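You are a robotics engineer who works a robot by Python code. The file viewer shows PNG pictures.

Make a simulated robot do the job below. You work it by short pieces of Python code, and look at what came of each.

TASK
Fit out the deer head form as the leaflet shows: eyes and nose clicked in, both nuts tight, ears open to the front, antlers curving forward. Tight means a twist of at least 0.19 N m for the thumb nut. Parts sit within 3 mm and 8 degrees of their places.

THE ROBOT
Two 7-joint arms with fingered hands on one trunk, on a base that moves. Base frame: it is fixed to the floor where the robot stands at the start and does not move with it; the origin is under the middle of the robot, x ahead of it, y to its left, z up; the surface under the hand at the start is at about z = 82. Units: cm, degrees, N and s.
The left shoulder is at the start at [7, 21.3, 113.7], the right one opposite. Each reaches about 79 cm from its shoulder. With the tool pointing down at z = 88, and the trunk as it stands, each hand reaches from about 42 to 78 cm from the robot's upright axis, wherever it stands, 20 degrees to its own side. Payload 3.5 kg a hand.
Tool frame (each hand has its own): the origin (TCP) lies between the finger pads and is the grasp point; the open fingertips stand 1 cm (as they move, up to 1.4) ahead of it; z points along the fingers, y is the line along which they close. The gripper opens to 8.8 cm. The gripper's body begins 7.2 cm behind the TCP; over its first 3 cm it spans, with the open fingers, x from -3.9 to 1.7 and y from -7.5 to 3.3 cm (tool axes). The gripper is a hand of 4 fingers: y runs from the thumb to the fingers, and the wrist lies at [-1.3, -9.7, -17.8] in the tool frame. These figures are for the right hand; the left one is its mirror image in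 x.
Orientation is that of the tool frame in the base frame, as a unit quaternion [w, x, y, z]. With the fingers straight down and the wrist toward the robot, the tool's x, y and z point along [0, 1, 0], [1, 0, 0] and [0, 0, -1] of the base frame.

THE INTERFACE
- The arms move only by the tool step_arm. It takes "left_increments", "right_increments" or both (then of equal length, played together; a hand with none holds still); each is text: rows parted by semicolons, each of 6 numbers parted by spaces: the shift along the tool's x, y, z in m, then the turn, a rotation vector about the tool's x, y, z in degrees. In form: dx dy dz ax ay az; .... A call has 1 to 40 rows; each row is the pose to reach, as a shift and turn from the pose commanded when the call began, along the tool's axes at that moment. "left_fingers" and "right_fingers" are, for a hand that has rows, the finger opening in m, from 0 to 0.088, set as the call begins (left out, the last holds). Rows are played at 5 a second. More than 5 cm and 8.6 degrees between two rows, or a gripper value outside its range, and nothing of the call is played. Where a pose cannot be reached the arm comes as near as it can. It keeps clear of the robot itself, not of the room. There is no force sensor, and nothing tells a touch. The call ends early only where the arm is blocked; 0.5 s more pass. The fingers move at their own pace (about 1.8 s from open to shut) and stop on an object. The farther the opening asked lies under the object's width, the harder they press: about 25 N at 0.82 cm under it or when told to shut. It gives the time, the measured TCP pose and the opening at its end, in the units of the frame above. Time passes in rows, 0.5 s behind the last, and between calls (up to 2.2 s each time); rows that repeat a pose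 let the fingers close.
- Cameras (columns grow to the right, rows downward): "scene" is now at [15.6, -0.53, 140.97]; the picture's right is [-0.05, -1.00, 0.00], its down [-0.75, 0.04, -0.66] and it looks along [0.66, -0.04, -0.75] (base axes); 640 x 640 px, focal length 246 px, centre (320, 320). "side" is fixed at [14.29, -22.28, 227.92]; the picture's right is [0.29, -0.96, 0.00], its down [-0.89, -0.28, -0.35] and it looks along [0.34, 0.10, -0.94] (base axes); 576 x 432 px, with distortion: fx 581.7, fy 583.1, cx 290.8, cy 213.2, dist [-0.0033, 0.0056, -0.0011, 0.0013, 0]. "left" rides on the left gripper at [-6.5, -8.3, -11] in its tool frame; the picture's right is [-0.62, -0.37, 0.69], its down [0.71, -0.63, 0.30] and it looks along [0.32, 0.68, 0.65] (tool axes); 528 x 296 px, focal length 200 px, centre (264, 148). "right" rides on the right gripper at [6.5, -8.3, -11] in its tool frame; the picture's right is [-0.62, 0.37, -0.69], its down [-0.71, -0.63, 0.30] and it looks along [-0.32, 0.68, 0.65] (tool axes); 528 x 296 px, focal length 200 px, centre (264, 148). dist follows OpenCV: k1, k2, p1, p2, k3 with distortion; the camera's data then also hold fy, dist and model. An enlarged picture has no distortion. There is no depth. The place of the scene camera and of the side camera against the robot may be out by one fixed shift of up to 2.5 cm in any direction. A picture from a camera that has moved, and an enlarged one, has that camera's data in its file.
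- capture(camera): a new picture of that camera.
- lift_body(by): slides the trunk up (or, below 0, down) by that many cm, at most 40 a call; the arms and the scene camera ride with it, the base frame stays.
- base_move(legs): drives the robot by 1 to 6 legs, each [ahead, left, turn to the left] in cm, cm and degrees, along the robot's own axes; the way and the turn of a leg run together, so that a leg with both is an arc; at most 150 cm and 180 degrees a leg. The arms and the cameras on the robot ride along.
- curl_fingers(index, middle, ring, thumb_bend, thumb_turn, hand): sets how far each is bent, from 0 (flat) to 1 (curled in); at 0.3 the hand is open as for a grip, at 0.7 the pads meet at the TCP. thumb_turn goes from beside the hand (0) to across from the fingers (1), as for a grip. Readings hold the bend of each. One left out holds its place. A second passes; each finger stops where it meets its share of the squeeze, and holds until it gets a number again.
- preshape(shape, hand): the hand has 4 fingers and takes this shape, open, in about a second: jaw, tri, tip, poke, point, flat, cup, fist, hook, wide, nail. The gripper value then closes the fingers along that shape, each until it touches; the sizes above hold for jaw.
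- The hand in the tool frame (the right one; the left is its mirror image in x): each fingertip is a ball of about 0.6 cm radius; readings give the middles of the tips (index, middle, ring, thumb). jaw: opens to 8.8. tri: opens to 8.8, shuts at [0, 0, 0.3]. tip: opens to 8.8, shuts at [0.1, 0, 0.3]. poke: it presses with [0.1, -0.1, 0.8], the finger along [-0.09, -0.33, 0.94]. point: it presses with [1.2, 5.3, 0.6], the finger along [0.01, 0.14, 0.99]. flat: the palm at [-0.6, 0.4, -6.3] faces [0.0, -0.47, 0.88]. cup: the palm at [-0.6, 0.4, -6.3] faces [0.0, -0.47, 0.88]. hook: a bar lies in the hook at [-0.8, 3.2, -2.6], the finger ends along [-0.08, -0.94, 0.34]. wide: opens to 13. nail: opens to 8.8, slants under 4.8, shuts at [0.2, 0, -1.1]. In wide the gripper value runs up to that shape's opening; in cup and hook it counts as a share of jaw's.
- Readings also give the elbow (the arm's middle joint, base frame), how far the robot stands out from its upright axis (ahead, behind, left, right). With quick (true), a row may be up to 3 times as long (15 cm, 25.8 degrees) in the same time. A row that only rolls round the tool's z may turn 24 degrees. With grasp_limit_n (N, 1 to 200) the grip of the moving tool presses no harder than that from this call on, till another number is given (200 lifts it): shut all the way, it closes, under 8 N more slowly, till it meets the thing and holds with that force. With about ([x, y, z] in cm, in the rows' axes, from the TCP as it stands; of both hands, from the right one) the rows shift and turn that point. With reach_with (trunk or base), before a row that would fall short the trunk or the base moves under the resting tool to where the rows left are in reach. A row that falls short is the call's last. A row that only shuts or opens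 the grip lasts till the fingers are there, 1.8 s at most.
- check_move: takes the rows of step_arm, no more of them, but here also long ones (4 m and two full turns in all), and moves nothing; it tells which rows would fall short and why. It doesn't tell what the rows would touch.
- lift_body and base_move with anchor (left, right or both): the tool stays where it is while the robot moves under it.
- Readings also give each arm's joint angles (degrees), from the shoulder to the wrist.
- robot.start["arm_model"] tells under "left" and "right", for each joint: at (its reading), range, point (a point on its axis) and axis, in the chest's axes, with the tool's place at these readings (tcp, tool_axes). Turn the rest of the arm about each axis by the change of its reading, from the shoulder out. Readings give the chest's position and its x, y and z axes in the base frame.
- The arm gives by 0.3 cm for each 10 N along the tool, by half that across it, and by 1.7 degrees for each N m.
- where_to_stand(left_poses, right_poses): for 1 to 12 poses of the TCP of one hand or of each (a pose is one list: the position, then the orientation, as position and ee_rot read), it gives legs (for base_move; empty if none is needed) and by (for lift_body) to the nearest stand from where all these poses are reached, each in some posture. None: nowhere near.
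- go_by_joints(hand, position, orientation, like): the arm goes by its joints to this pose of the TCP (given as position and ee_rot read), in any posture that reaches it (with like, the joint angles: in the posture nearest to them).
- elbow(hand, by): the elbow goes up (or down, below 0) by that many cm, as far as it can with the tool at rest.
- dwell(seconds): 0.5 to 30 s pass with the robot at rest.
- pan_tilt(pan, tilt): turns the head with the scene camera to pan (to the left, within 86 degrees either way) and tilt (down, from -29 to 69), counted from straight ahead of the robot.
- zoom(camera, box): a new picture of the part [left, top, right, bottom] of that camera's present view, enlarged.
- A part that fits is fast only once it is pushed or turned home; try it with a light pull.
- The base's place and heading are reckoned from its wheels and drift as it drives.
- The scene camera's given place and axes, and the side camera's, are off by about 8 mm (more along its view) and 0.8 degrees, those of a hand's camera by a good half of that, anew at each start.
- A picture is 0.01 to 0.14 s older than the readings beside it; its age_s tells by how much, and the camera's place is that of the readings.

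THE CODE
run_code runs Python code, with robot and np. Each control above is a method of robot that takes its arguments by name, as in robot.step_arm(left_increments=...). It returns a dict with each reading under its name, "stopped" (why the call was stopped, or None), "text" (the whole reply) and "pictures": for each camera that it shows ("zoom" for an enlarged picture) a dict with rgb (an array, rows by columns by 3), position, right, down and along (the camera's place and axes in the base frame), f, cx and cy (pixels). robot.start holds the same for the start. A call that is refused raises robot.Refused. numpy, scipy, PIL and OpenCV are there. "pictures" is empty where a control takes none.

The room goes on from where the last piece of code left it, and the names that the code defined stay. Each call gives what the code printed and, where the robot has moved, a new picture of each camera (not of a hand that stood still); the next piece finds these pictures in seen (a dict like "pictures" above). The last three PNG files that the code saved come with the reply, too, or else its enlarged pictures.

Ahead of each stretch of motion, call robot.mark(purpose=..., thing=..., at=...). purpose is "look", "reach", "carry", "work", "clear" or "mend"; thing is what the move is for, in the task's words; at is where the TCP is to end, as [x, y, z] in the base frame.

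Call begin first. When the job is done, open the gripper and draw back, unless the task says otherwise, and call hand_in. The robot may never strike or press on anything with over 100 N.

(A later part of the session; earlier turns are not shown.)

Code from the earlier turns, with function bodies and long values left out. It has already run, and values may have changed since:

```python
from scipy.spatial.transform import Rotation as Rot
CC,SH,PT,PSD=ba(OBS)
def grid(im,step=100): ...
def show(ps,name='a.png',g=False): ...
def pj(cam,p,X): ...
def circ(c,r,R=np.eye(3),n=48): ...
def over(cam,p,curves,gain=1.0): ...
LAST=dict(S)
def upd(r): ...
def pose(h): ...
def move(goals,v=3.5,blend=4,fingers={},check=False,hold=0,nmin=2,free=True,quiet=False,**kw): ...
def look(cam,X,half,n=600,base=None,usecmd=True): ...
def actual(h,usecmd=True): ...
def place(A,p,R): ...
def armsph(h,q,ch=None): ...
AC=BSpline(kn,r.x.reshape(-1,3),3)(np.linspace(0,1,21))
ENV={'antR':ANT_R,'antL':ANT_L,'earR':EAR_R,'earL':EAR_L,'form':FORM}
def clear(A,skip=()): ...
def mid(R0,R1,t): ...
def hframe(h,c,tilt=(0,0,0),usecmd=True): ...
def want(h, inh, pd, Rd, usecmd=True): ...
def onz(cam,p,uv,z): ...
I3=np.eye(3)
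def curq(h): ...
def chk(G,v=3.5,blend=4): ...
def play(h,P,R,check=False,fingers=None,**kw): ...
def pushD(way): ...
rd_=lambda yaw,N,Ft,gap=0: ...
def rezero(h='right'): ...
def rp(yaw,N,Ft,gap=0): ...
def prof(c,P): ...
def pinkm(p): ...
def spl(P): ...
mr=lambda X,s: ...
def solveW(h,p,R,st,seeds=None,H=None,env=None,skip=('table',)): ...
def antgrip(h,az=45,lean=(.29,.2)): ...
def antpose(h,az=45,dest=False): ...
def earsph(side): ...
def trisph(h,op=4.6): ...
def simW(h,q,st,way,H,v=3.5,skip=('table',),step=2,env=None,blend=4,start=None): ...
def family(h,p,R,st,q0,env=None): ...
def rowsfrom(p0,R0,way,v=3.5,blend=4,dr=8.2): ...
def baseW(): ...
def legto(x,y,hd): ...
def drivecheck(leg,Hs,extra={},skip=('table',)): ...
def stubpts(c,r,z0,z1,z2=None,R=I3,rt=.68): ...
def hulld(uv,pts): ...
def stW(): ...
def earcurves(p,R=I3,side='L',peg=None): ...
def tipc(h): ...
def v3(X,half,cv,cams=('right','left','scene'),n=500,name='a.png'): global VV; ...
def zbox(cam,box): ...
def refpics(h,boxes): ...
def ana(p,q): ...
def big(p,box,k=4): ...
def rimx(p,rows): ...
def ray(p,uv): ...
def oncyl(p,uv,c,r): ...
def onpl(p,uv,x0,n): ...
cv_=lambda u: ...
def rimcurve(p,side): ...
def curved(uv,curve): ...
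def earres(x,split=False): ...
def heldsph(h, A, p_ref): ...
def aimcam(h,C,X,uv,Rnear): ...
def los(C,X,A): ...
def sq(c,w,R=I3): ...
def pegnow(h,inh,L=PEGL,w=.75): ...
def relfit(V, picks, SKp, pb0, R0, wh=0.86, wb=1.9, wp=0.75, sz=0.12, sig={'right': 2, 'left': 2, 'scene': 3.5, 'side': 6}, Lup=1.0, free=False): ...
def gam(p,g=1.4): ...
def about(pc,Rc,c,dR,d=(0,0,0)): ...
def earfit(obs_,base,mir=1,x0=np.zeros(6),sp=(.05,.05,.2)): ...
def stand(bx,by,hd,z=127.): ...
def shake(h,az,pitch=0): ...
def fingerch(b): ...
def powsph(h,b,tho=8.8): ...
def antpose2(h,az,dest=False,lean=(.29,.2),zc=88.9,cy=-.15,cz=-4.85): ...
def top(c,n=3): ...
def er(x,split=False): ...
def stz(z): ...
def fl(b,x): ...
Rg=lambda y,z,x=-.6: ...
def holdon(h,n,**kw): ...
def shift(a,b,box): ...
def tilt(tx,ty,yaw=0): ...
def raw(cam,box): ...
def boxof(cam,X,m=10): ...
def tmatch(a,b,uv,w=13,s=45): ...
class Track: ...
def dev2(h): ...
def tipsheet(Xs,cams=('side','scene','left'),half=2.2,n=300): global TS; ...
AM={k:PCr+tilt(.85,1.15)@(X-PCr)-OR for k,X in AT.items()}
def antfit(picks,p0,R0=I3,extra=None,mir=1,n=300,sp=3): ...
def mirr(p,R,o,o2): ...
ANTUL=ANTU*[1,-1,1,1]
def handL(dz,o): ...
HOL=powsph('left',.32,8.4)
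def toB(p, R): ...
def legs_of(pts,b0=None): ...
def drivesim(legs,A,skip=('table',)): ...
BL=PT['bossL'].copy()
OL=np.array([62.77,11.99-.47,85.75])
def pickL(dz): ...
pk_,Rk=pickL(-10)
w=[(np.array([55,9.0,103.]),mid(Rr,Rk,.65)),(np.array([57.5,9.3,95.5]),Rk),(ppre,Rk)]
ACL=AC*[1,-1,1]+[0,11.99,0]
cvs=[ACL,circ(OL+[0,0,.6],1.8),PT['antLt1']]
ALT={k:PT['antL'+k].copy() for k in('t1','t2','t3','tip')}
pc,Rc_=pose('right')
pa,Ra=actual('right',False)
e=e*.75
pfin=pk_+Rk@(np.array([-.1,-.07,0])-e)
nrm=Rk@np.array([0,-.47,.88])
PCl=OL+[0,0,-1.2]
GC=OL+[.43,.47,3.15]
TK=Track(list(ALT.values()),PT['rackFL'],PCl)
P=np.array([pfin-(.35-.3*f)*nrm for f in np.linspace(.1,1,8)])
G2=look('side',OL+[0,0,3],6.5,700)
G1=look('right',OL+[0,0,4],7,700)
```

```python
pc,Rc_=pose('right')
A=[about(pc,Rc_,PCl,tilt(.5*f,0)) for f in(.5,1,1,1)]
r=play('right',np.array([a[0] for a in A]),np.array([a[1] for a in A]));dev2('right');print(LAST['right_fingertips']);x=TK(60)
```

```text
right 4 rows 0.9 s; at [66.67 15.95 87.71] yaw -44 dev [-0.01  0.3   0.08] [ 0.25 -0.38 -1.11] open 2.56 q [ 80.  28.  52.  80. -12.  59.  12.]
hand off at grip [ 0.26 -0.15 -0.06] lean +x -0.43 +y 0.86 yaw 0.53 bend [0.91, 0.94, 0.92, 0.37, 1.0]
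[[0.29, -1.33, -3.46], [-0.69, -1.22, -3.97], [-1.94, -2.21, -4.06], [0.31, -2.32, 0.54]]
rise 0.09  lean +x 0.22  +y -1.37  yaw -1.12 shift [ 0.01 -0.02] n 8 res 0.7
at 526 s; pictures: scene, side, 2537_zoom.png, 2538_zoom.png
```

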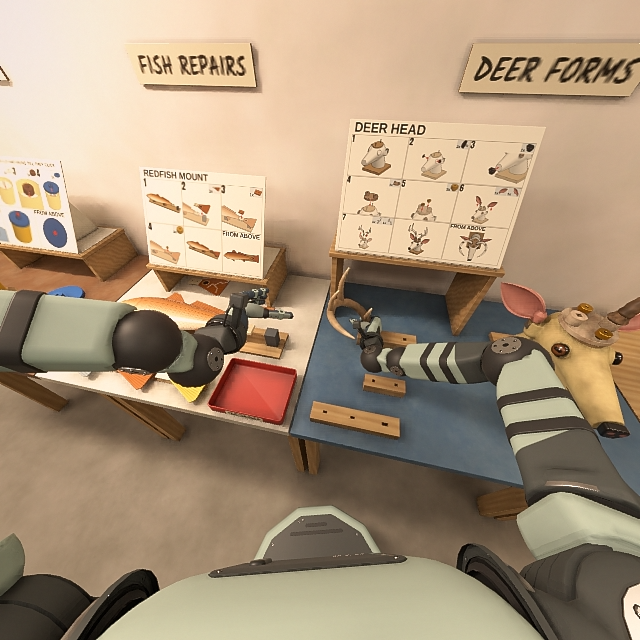

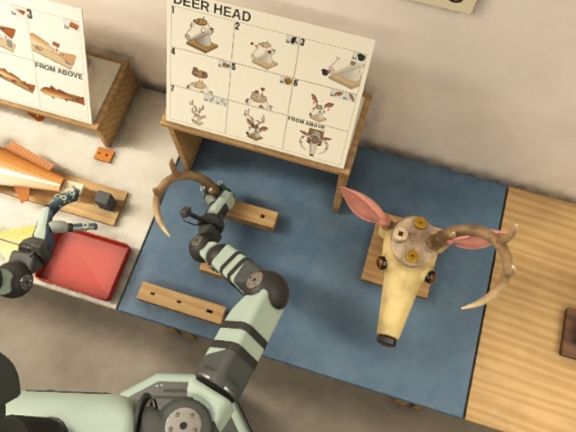

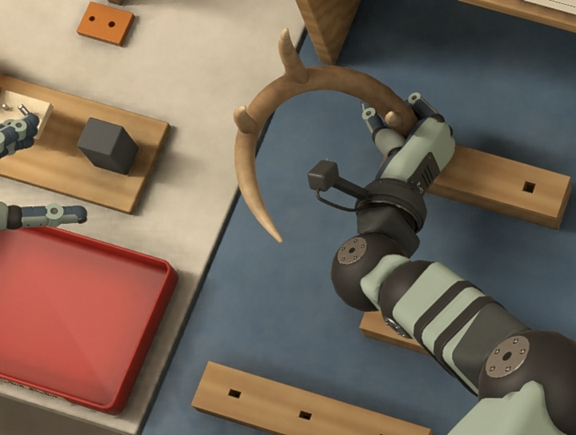

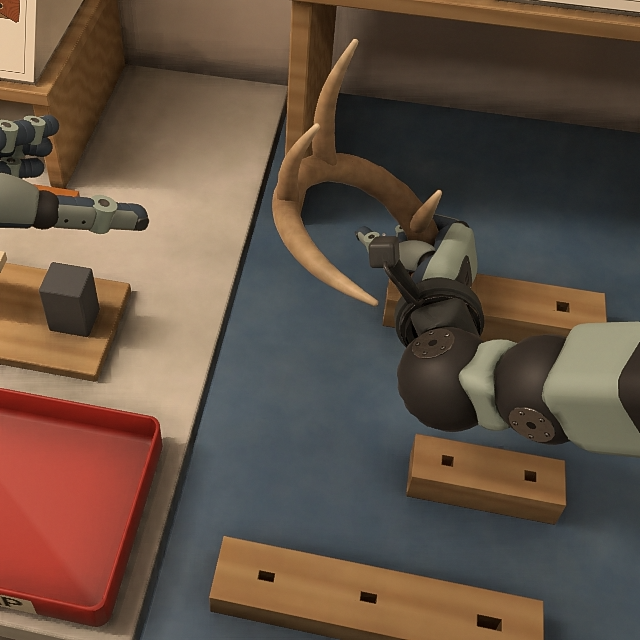

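```python
robot.mark(purpose='carry',thing='left antler',at=[63.9,-27.6,108.2])
pc,Rc_=pose('right')
A=[about(pc,Rc_,GC,tilt(-1.1*f,1.5*f,1.0*f),np.array([.2*f,-.12*f,d])) for f,d in((.5,0),(1,.1),(1,.35),(1,.65),(1,.95))]
r=play('right',np.array([a[0] for a in A]),np.array([a[1] for a in A]));dev2('right');print(LAST['right_fingertips']);x=TK(60)
```

```text
right 5 rows 1.3 s; at [66.83 15.86 88.62] yaw -43 dev [-0.65 -0.21  0.36] [ 0.45  0.03 -0.67] open 3.11 q [ 82.  28.  50.  81. -14.  59.  11.]
hand off at grip [-0.03  0.13 -0.72] lean +x -0.23 +y 0.32 yaw 0.61 bend [0.94, 0.95, 0.93, 0.37, 1.0]
[[0.42, -1.16, -4.0], [-0.8, -1.15, -4.15], [-1.87, -2.37, -4.09], [0.32, -2.11, 0.5]]
rise 0.26  lean +x -0.52  +y -1.63  yaw -1.14 shift [ 0.01 -0.03] n 8 res 0.5
at 527 s; pictures: scene, right, side, 2542_zoom.png, 2543_zoom.png
```

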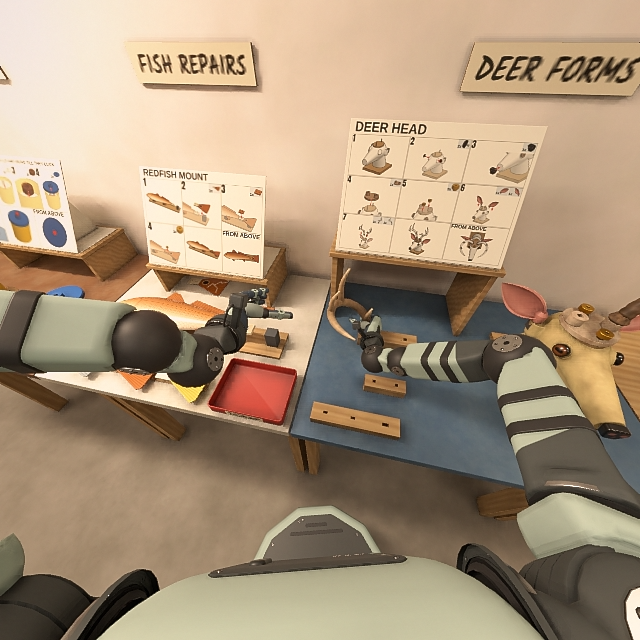

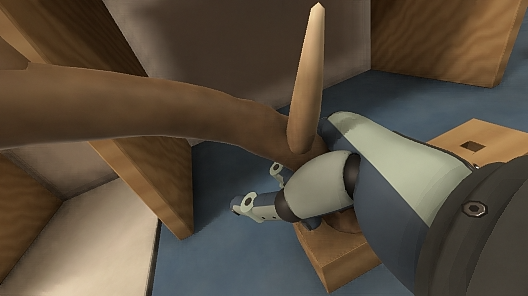

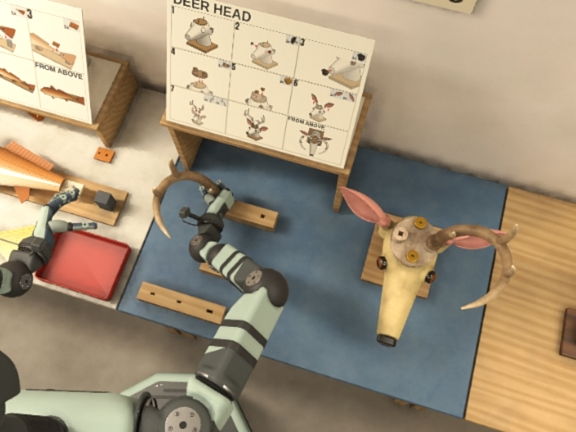

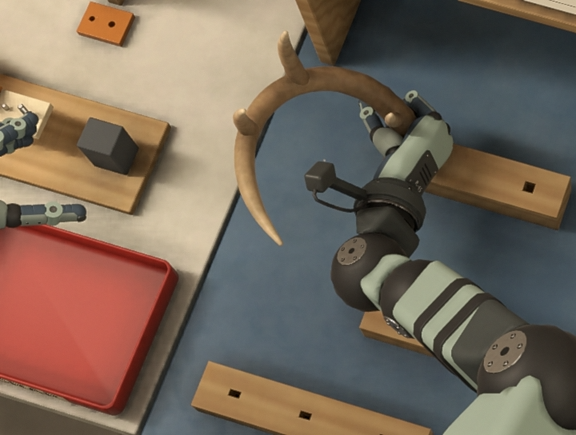

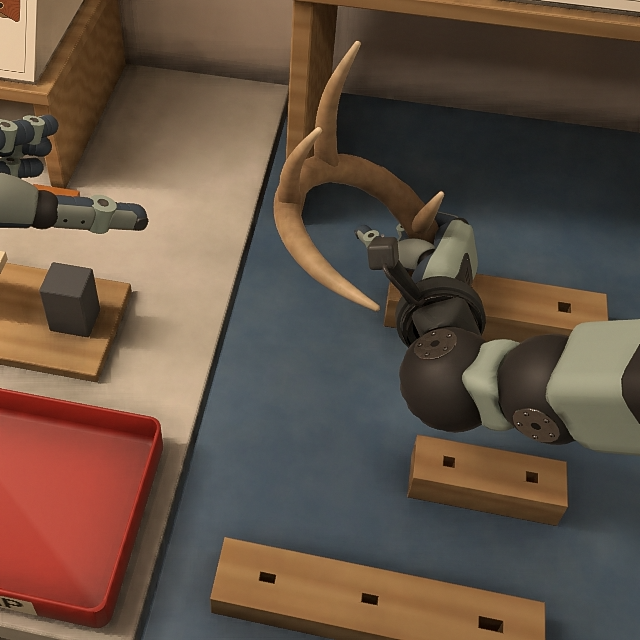

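```python
pc,Rc_=pose('right')
A=[about(pc,Rc_,PCl,tilt(1.8*f,1.1*f,1.0*f),np.array([0,0,-.1*f])) for f in(.33,.66,1,1)]
r=play('right',np.array([a[0] for a in A]),np.array([a[1] for a in A]));dev2('right');print(LAST['right_fingertips']);x=TK(60)
```

```text
right 4 rows 0.9 s; at [66.88 16.   88.31] yaw -42 dev [-0.45 -0.16  0.17] [ 0.33  0.6  -0.76] open 3.17 q [ 82.  29.  51.  81. -11.  57.  11.]
hand off at grip [-0.17  0.03 -0.55] lean +x -0.76 +y 0.05 yaw 0.51 bend [0.94, 0.95, 0.93, 0.37, 1.0]
[[0.38, -1.08, -4.14], [-0.8, -1.15, -4.15], [-1.87, -2.37, -4.09], [0.32, -2.11, 0.5]]
rise 0.19  lean +x -0.14  +y -1.50  yaw -1.54 shift [ 0.01 -0.02] n 8 res 0.5
at 528 s; pictures: scene, side, 2547_zoom.png, 2548_zoom.png
```

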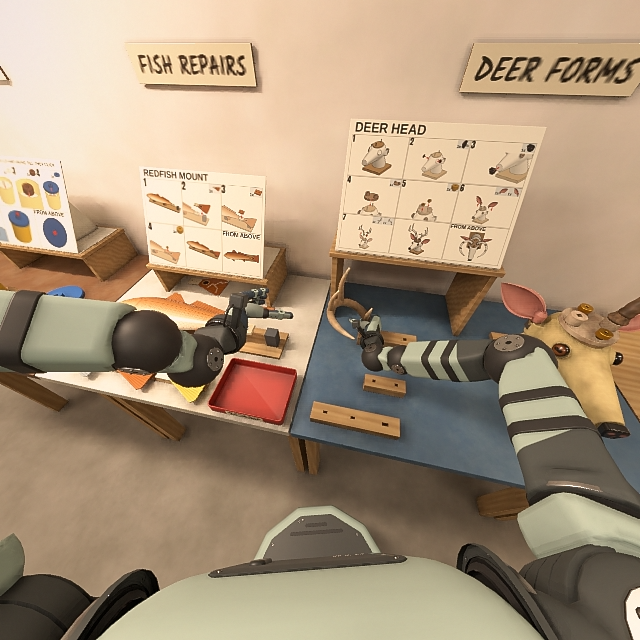

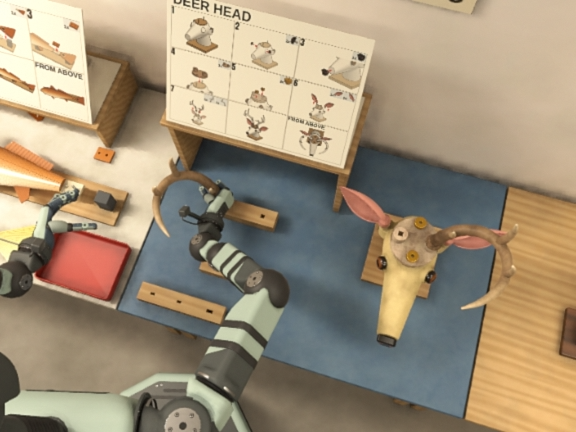

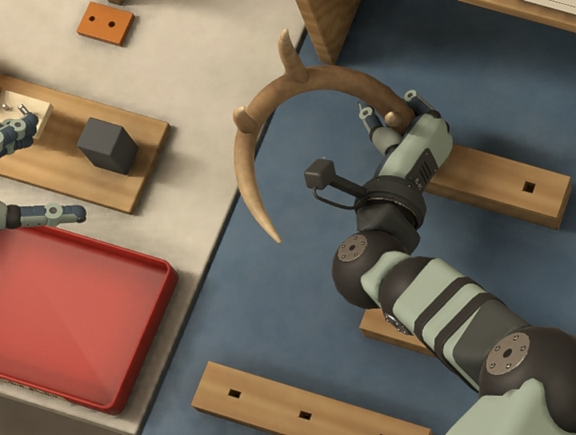

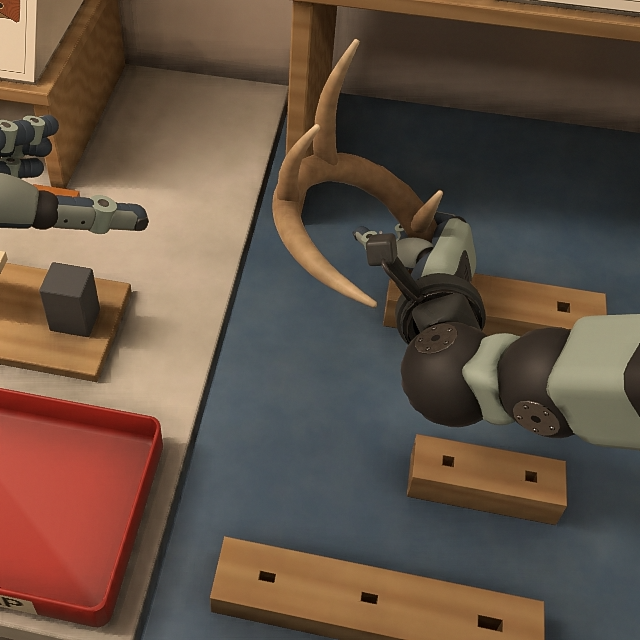

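```python
pc,Rc_=pose('right')
A=[about(pc,Rc_,PCl,tilt(-.8*f,0,4.0*f)) for f in(.25,.5,.75,1,1)]
r=play('right',np.array([a[0] for a in A]),np.array([a[1] for a in A]));dev2('right');print(LAST['right_fingertips']);x=TK(60)
```

```text
right 5 rows 1.2 s; at [66.5  16.28 88.36] yaw -38 dev [-0.35 -0.1   0.3 ] [ 0.12 -0.13 -0.54] open 3.19 q [ 83.  29.  47.  82. -15.  54.   9.]
hand off at grip [-0.05  0.07 -0.49] lean +x -0.24 +y 0.37 yaw 0.23 bend [0.95, 0.95, 0.93, 0.37, 1.0]
[[0.45, -0.95, -4.04], [-0.81, -1.09, -4.2], [-1.94, -2.25, -4.26], [0.32, -2.11, 0.5]]
rise 0.27  lean +x -0.90  +y -1.72  yaw 0.28 shift [ 0.02 -0.04] n 8 res 2.4
at 529 s; pictures: scene, right, side, 2552_zoom.png, 2553_zoom.png
```

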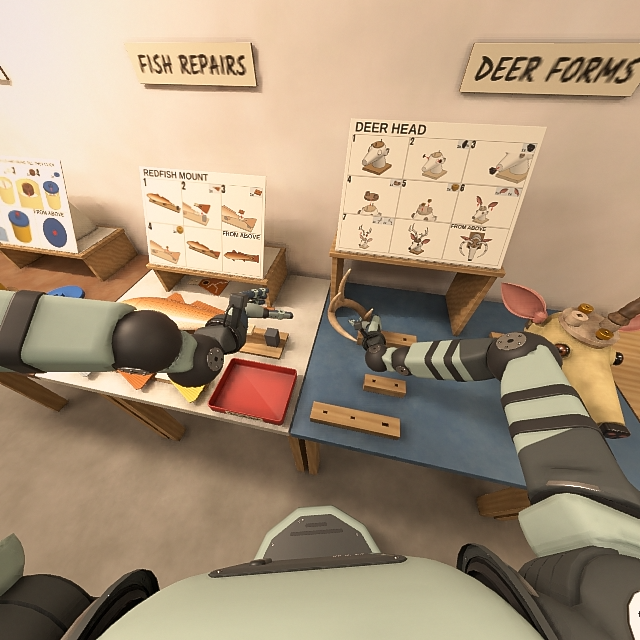

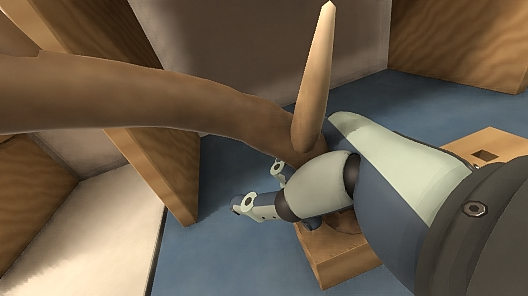

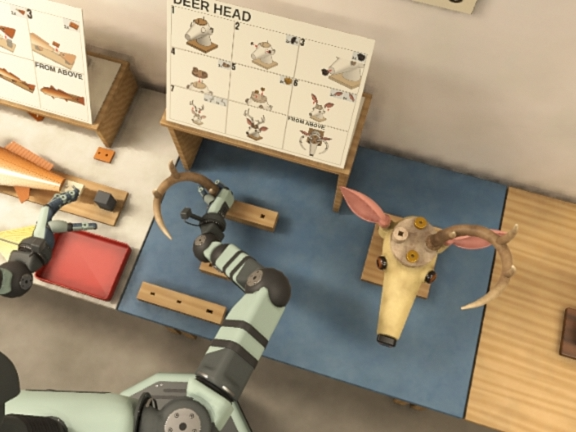

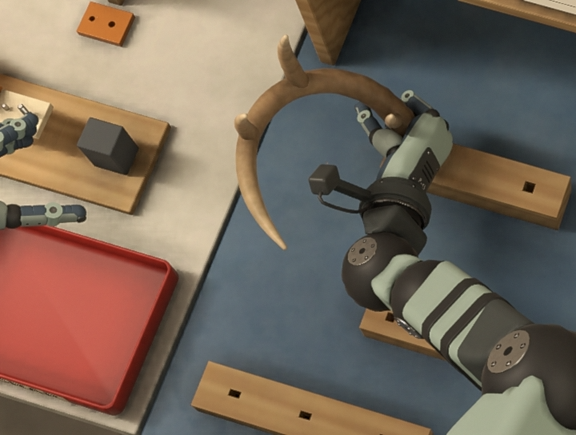

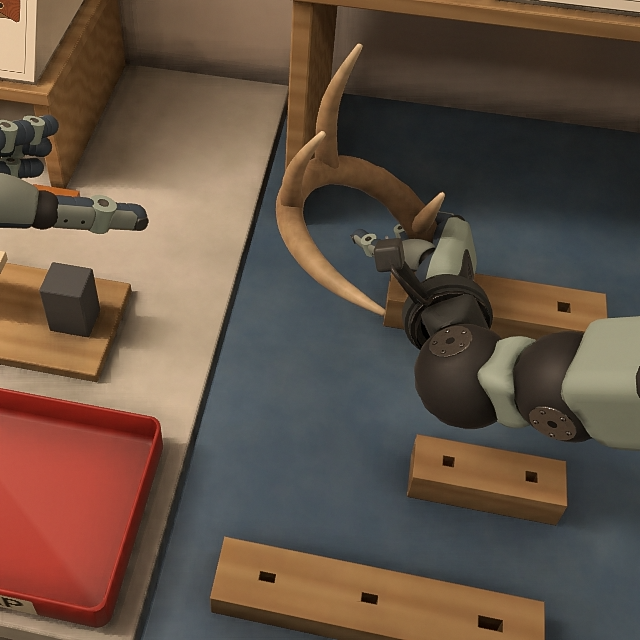

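```python
pc,Rc_=pose('right')
A=[about(pc,Rc_,PCl,tilt(2.2*f,2.0*f,.5*f),(0,0,.1*f)) for f in(.25,.5,.75,1,1)]
r=play('right',np.array([a[0] for a in A]),np.array([a[1] for a in A]));dev2('right');print(LAST['right_fingertips']);x=TK(60)
```

```text
right 5 rows 1.0 s; at [66.6  16.44 88.15] yaw -38 dev [ 0.03 -0.11  0.02] [-0.09  0.37 -0.16] open 3.28 q [ 82.  30.  52.  82. -10.  52.   8.]
hand off at grip [-0.05  0.01 -0.15] lean +x -0.43 +y -0.16 yaw -0.01 bend [0.95, 0.96, 0.94, 0.37, 1.0]
[[0.45, -0.95, -4.04], [-0.77, -1.01, -4.23], [-1.9, -2.44, -4.32], [0.32, -2.11, 0.5]]
rise 0.55  lean +x 1.02  +y -0.85  yaw -0.85 shift [ 0.02 -0.  ] n 8 res 0.6
at 530 s; pictures: scene, side, 2557_zoom.png, 2558_zoom.png
```

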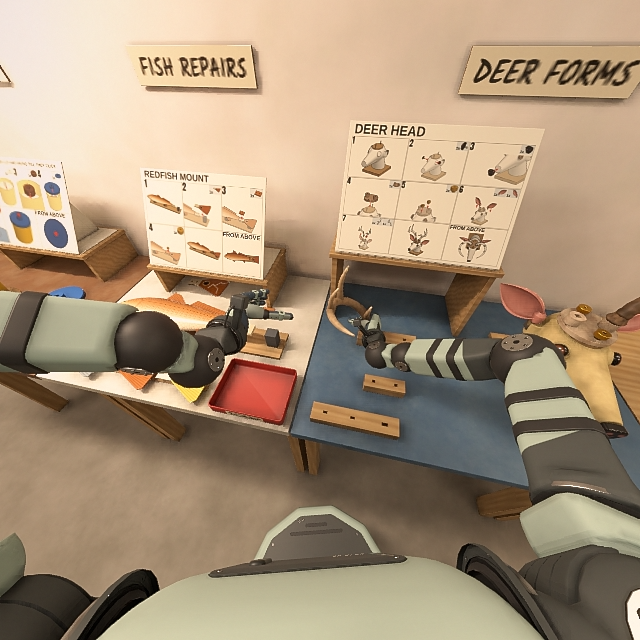

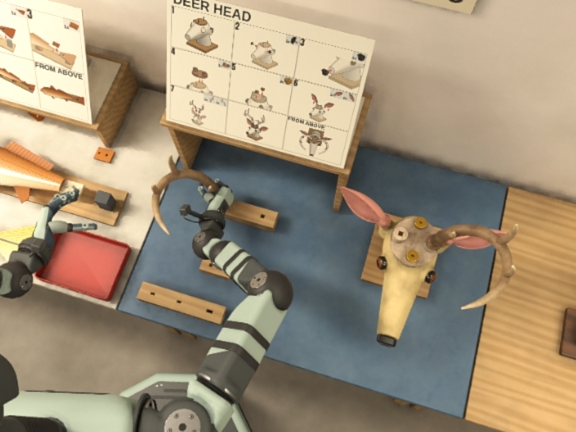

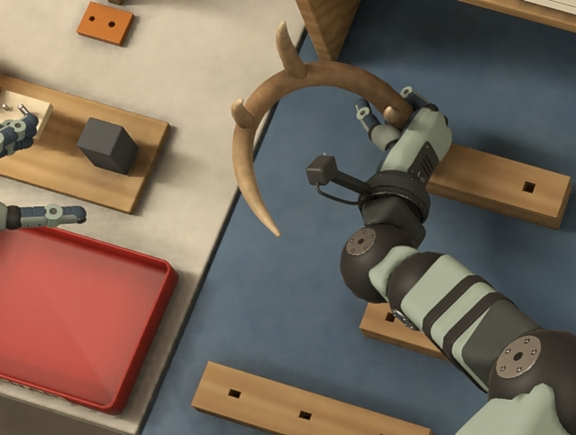

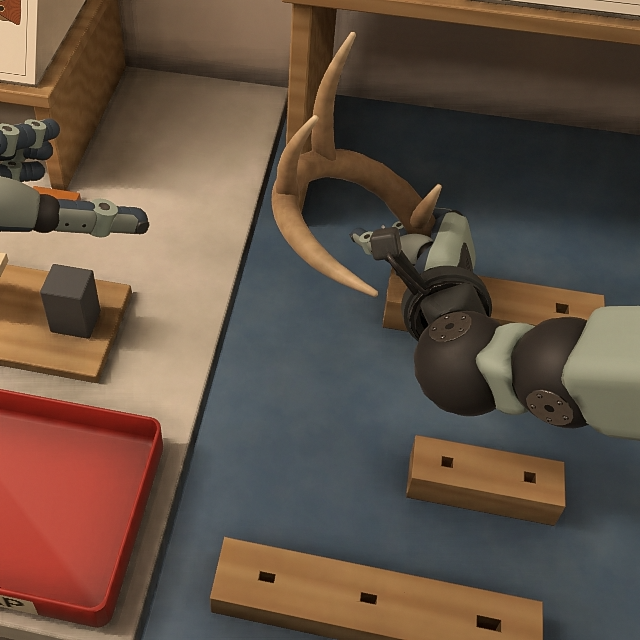

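```python
pc,Rc_=pose('right')
A=[about(pc,Rc_,PCl+[0,0,.4],tilt(-.35*f,0,1.2*f),(0,0,d)) for f,d in((.6,.15),(1,.45),(1,.85),(1,1.3))]
r=play('right',np.array([a[0] for a in A]),np.array([a[1] for a in A]));dev2('right')
x=TK(70);dz=(actual('right',False)[0]-pose('right')[0])[2]
if dz>-.35:
    pc,Rc_=pose('right');r=play('right',np.array([pc+[0,0,d] for d in(.4,.9,1.5,2.1)]),np.array([Rc_]*4));dev2('right')
print(LAST['right_fingertips'])
A1=look('right',OL+[0,0,1.5],3,700);show([gam(A1,1.6),gam(look('scene',OL+[0,0,2],4,700))],'b.png',g=True)
tipsheet({k:PCl+tilt(-1,0,-4)@(X-PCl)+[0,0,3.9] for k,X in ALT.items()},cams=('side','scene','right'))
```

```text
right 4 rows 1.3 s; at [66.47 16.52 89.47] yaw -36 dev [ 0.04 -0.06  0.03] [ 0.08  0.19 -0.49] open 3.29 q [ 84.  32.  51.  84. -10.  52.   7.]
hand off at grip [0.03 0.02 0.  ] lean +x -0.52 +y 0.09 yaw 0.19 bend [0.95, 0.96, 0.94, 0.37, 1.0]
rise 1.91  lean +x 0.31  +y -0.49  yaw -0.77 shift [0.01 0.01] n 8 res 0.6
right 4 rows 1.4 s; at [66.47 16.52 91.57] yaw -36 dev [-0.02  0.    0.01] [ 0.01 -0.04 -0.18] open 3.29 q [87. 34. 54. 87. -5. 52.  8.]
hand off at grip [ 0.04  0.03 -0.02] lean +x -0.13 +y 0.21 yaw 0.05 bend [0.95, 0.96, 0.95, 0.37, 1.0]
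[[0.45, -0.95, -4.04], [-0.77, -1.0, -4.23], [-1.86, -2.52, -4.46], [0.32, -2.11, 0.5]]
at 533 s; pictures: scene, right, side, b.png, a.png
```

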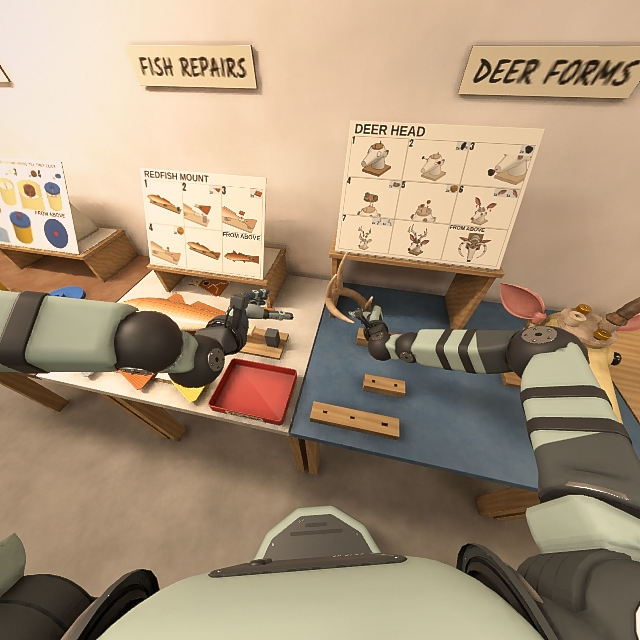

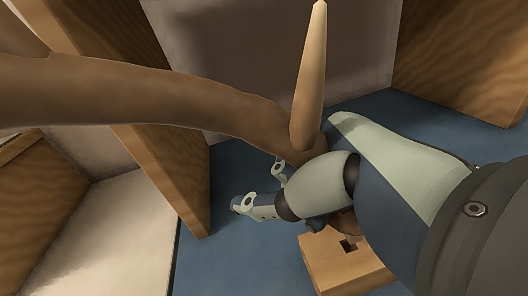

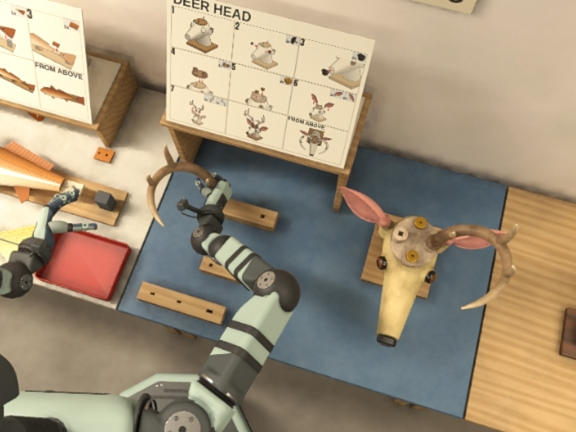

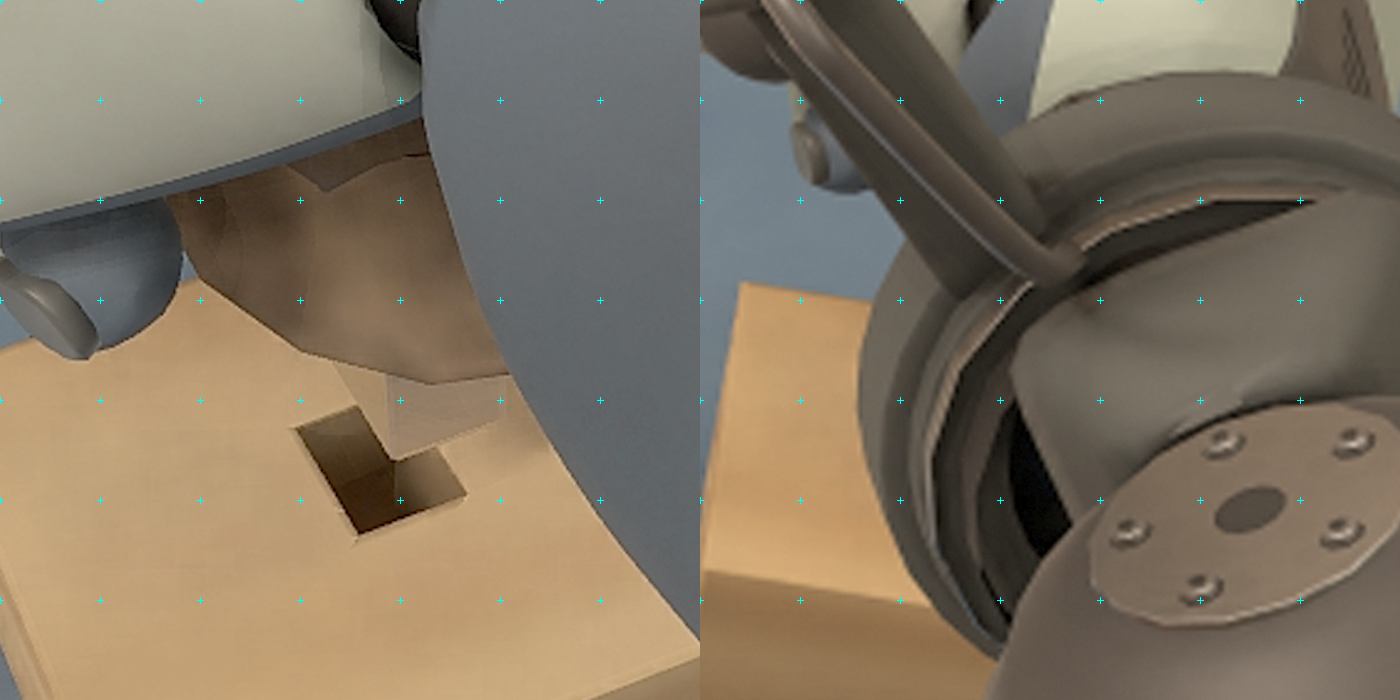

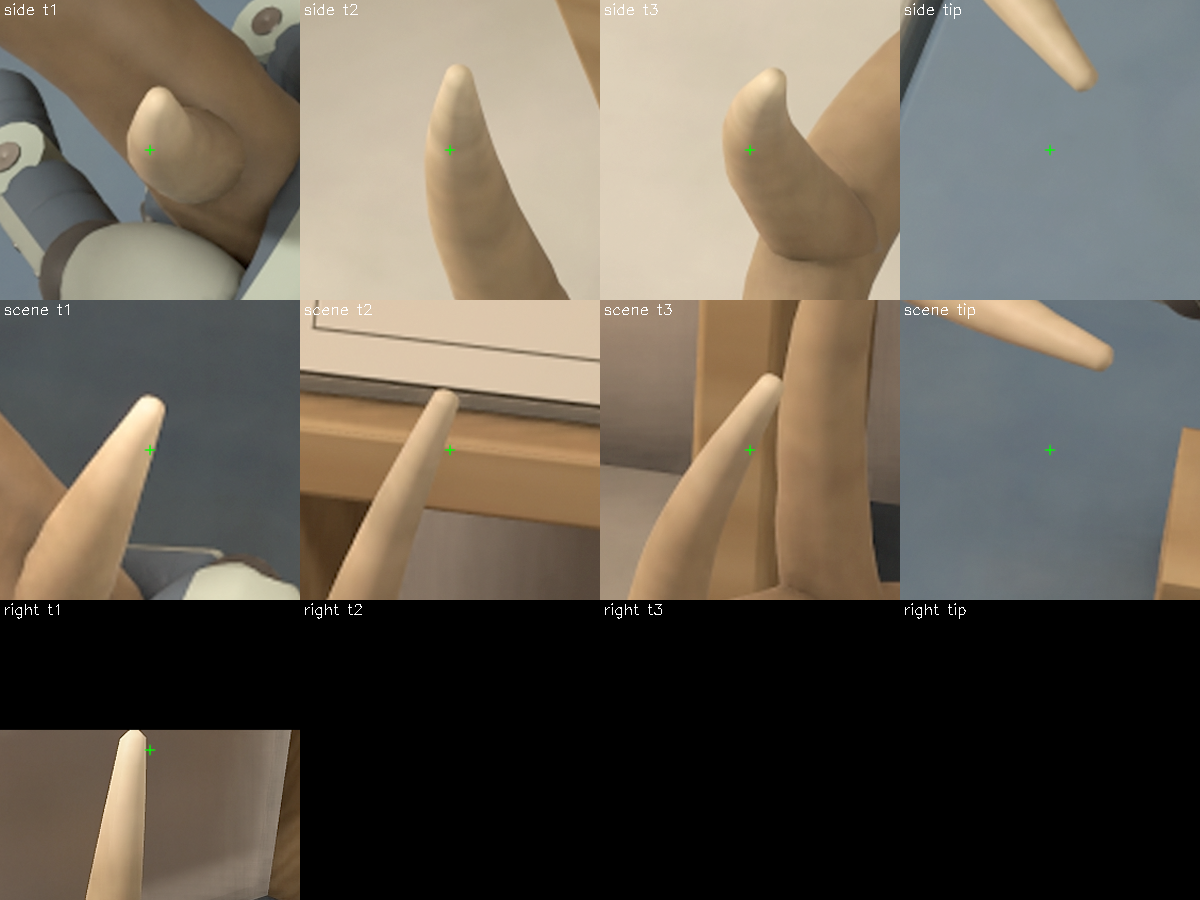

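```python
cs=np.array([onz('right',A1,u,85.75) for u in((293,428),(358,540),(467,494))]);print(np.round(cs,2),(cs[0]+cs[2])/2)
AMR=dict(AM);AM={k:PCl+tilt(.6,-.85)@(X-PCl)-OL for k,X in ALT.items()}
pk={('side','t1'):(159,101),('side','t2'):(457,77),('side','t3'):(772,81),('side','tip'):(1087,81),('scene','t1'):(153,403),('scene','t2'):(447,396),('scene','t3'):(770,380),('scene','tip'):(1105,358),('right','t1'):(132,733)}
pn,Rn,L=antfit(pk,OL+[0,0,4])
pn,Rn,L=antfit(pk,OL+[0,0,4],extra=lambda p,R,L:np.r_[(pj('right',A1,p+np.array([[-.5,.5,-L],[-.5,-.5,-L]])@R.T)-[(392,461),(504,420)]).ravel()/5,(L-2.6)/.1])
pa,Ra=actual('right');INH=np.r_[Ra.T@(pn-pa),Rot.from_matrix(Ra.T@Rn).as_rotvec(degrees=True)];APL=2.6
ENV.pop('antL',None)
HAL=np.vstack([powsph('right',.95,4),heldsph('right',ANTUL,np.zeros(3))])
pq,Rq=want('right',INH,BL+[0,0,APL+1.2],I3);print(BL,pq,'az',np.degrees(np.arctan2(Rq[1,2],Rq[0,2])))
pc,Rc_=pose('right')
w2=[(pc+[-.3,-.8,5],mid(Rc_,Rq,.2)),(pc+[-1.8,-5,14],mid(Rc_,Rq,.6)),(np.array([63,-2,115.]),Rq),(pq+[-.8,8,3.3],Rq),(pq+[0,0,2.2],Rq),(pq,Rq)]
q4=simW('right',curq('right'),stW(),w2,HAL,step=2,v=2.6,start=pose('right'))
out=chk({'right':w2},v=2.6)
print('seated',top(clear(place(powsph('right',.95,4),pq-[0,0,APL+1.2],Rq))),'open',top(clear(place(powsph('right',.4,7),pq-[0,0,APL+1.2],Rq))))
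LH=np.vstack([place(HOL,*pose('left')),armsph('left',curq('left'))])
print('to left hand',min((np.linalg.norm(place(HAL,p_,R_)[:,None,:3]-LH[None,:,:3],axis=2)-LH[None,:,3]).min() for p_,R_ in zip(*out['right'])))
BXR=[[168,0,328,180],[0,30,198,170]];K4=refpics('right',BXR)
```

```text
[[63.05 11.91 85.75]
 [61.98 11.92 85.75]
 [62.01 10.86 85.75]] [62.53 11.38 85.75]
origin [62.64 11.44 89.91] lean +x 2.24 +y 1.84 yaw -1.37 L 2.4 +- [0.12 0.11 0.06 0.36 0.34 0.27 0.5 ]
[ 0.2  0.2  0.6 -0.2 -0.2 -0.4  0.3  0.6  0.1  0.3 -0.4  0.3 -0.1 -0.2 -0.1  0.3 -1.  -0.6 -0.  -0.   0.1  0. ]
origin [62.43 11.34 89.9 ] lean +x 2.84 +y 2.17 yaw -1.24 L 2.64 +- [0.05 0.04 0.05 0.16 0.14 0.25 0.09]
[ 0.2  1.3  0.5 -0.3 -0.4 -0.7  0.2  0.5  0.4  1.  -0.8  0.6 -0.3 -0.4  0.4 -0.4 -0.3 -0.6 -0.5  0.   0.1 -0.3  0.4 -0.1 -0.1  0.   0.5]
[ 60.67 -32.88 106.19] [ 64.51 -27.69 112.06] az 53.678387867087274
  1 [66. 16. 92.] [87. 34. 55. 88. -4. 52.  8.] err 0.0 mg 56 elb [ 38. -12. 116.] hand arack 2.4 arm erack 10.8
  3 [66. 15. 97.] [92. 39. 58. 95.  1. 52.  8.] err 0.0 mg 49 elb [ 37. -15. 119.] hand shelf 5.2 arm erack 14.9
  5 [ 65.  13. 101.] [ 97.  46.  60. 102.   8.  52.   9.] err 0.0 mg 42 elb [ 36. -18. 121.] hand shelf 5.1 arm shelf 19.3
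  7 [ 65.  11. 106.] [103.  53.  63. 108.  15.  50.  10.] err 0.0 mg 36 elb [ 34. -21. 123.] hand shelf 4.5 arm shelf 20.2
  9 [ 64.   7. 109.] [108.  61.  64. 112.  18.  45.   8.] err 0.0 mg 32 elb [ 31. -25. 123.] hand shelf 5.4 arm antR 18.9
  11 [ 64.   3. 112.] [113.  70.  65. 114.  22.  39.   6.] err 0.0 mg 30 elb [ 28. -28. 123.] hand shelf 6.6 arm antR 18.3
  13 [ 63.  -2. 114.] [117.  77.  67. 115.  26.  32.   3.] err 0.0 mg 29 elb [ 25. -30. 123.] hand leaflet 7.4 arm antR 19.0
  15 [ 63.  -7. 115.] [119.  84.  68. 112.  27.  24.  -3.] err 0.0 mg 32 elb [ 22. -32. 121.] hand leaflet 7.3 arm antR 18.9
  17 [ 63. -12. 115.] [119.  90.  69. 107.  27.  16.  -9.] err 0.0 mg 37 elb [ 20. -33. 120.] hand earL 6.1 arm antR 17.1
  19 [ 64. -17. 115.] [119.  93.  71. 101.  28.   7. -14.] err 0.0 mg 43 elb [ 18. -33. 119.] hand earL 5.6 arm antR 13.9
  21 [ 64. -22. 115.] [119.  95.  72.  92.  28.  -1. -19.] err 0.0 mg 51 elb [ 18. -33. 119.] hand earL 5.7 arm antR 10.0
  23 [ 64. -27. 114.] [117.  95.  72.  82.  27. -10. -23.] err 0.0 mg 52 elb [ 18. -33. 119.] hand plate 2.7 arm antR 6.3
  25 [ 65. -28. 112.] [115.  95.  69.  80.  22. -12. -23.] err 0.0 mg 52 elb [ 18. -33. 119.] hand plate 0.6 arm antR 6.1
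25 rows: every row is in reach
seated [('plate', 1.2), ('earL', 1.8), ('antR', 3.0)] open [('plate', 1.2), ('earL', 2.7), ('antR', 3.0)]
to left hand 11.885272909922396
at 533 s; pictures: scene, side, 2581_zoom.png, 2582_zoom.png
```

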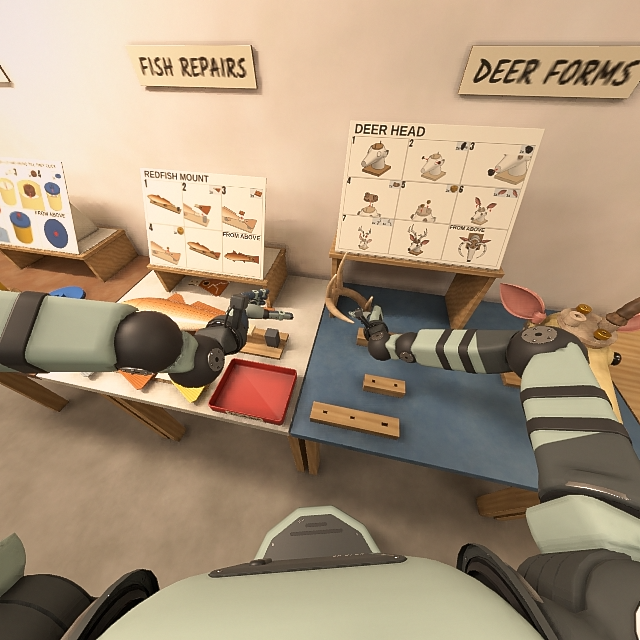

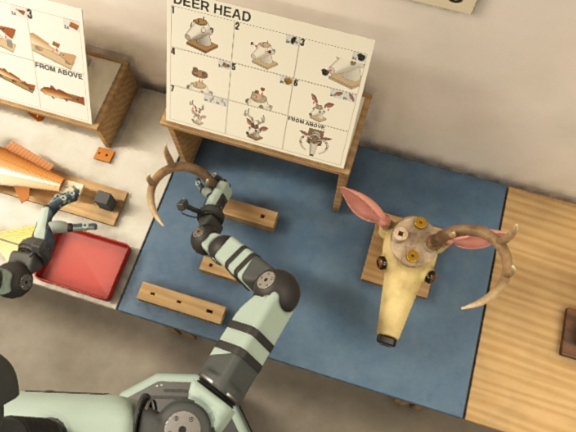

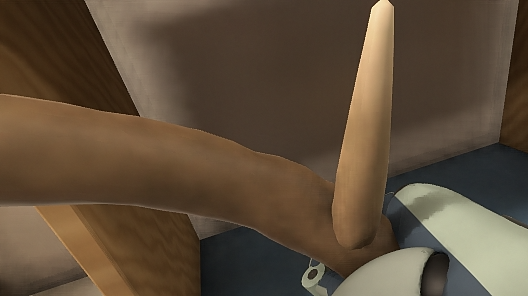

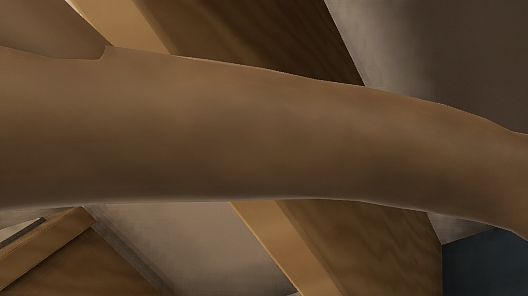

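```python
Rn=tilt(2.4,1.9,-1.3);pn=np.array([62.5,11.38,89.9]);INH=np.r_[Ra.T@(pn-pa),Rot.from_matrix(Ra.T@Rn).as_rotvec(degrees=True)]
pq,Rq=want('right',INH,BL+[0,0,APL+1.2],I3)
w2=[(pc+[-.3,-.8,5],mid(Rc_,Rq,.2)),(pc+[-1.8,-5,14],mid(Rc_,Rq,.6)),(np.array([63,-2,115.]),Rq),(pq+[-.8,8,3.3],Rq),(pq+[0,0,2.2],Rq),(pq,Rq)]
robot.mark(purpose='look',thing='deer head form',at=[round(float(a),1) for a in pc])
r=upd(robot.pan_tilt(pan=-50,tilt=42))
robot.mark(purpose='carry',thing='left antler',at=[64.5,-27.7,108.3])
r=move({'right':w2},v=2.6);print(LAST['right_bend'],LAST['right_fingertips'])
K5=refpics('right',BXR)
p,R=hframe('right',INH[:3],INH[3:]);print(p-BL)
cv=[sq(BL,1.07),circ(BL,1.6),sq(p+R@[0,0,-APL],1.0,R),sq(p,1.0,R)]
v3(BL+[0,0,1],2.4,cv,cams=('right','scene'),n=700,name='b.png')
show([gam(VV['right']),gam(VV['scene'])],'c.png',g=True)
tipsheet({k:p+R@X for k,X in AM.items()},cams=('side','scene'))
```

```text
right 25 rows; at [ 64.45 -27.71 112.  ] dev(tool) [-0.    0.09 -0.02] [ 0.2  -0.22 -0.23] open 3.29
[0.95, 0.96, 0.95, 0.37, 1.0] [[0.45, -0.95, -4.04], [-0.77, -1.0, -4.23], [-1.86, -2.52, -4.46], [0.32, -2.11, 0.5]]
[ 0.05 -0.09  3.81]
at 540 s; pictures: scene, right, side, b.png, c.png, a.png
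```

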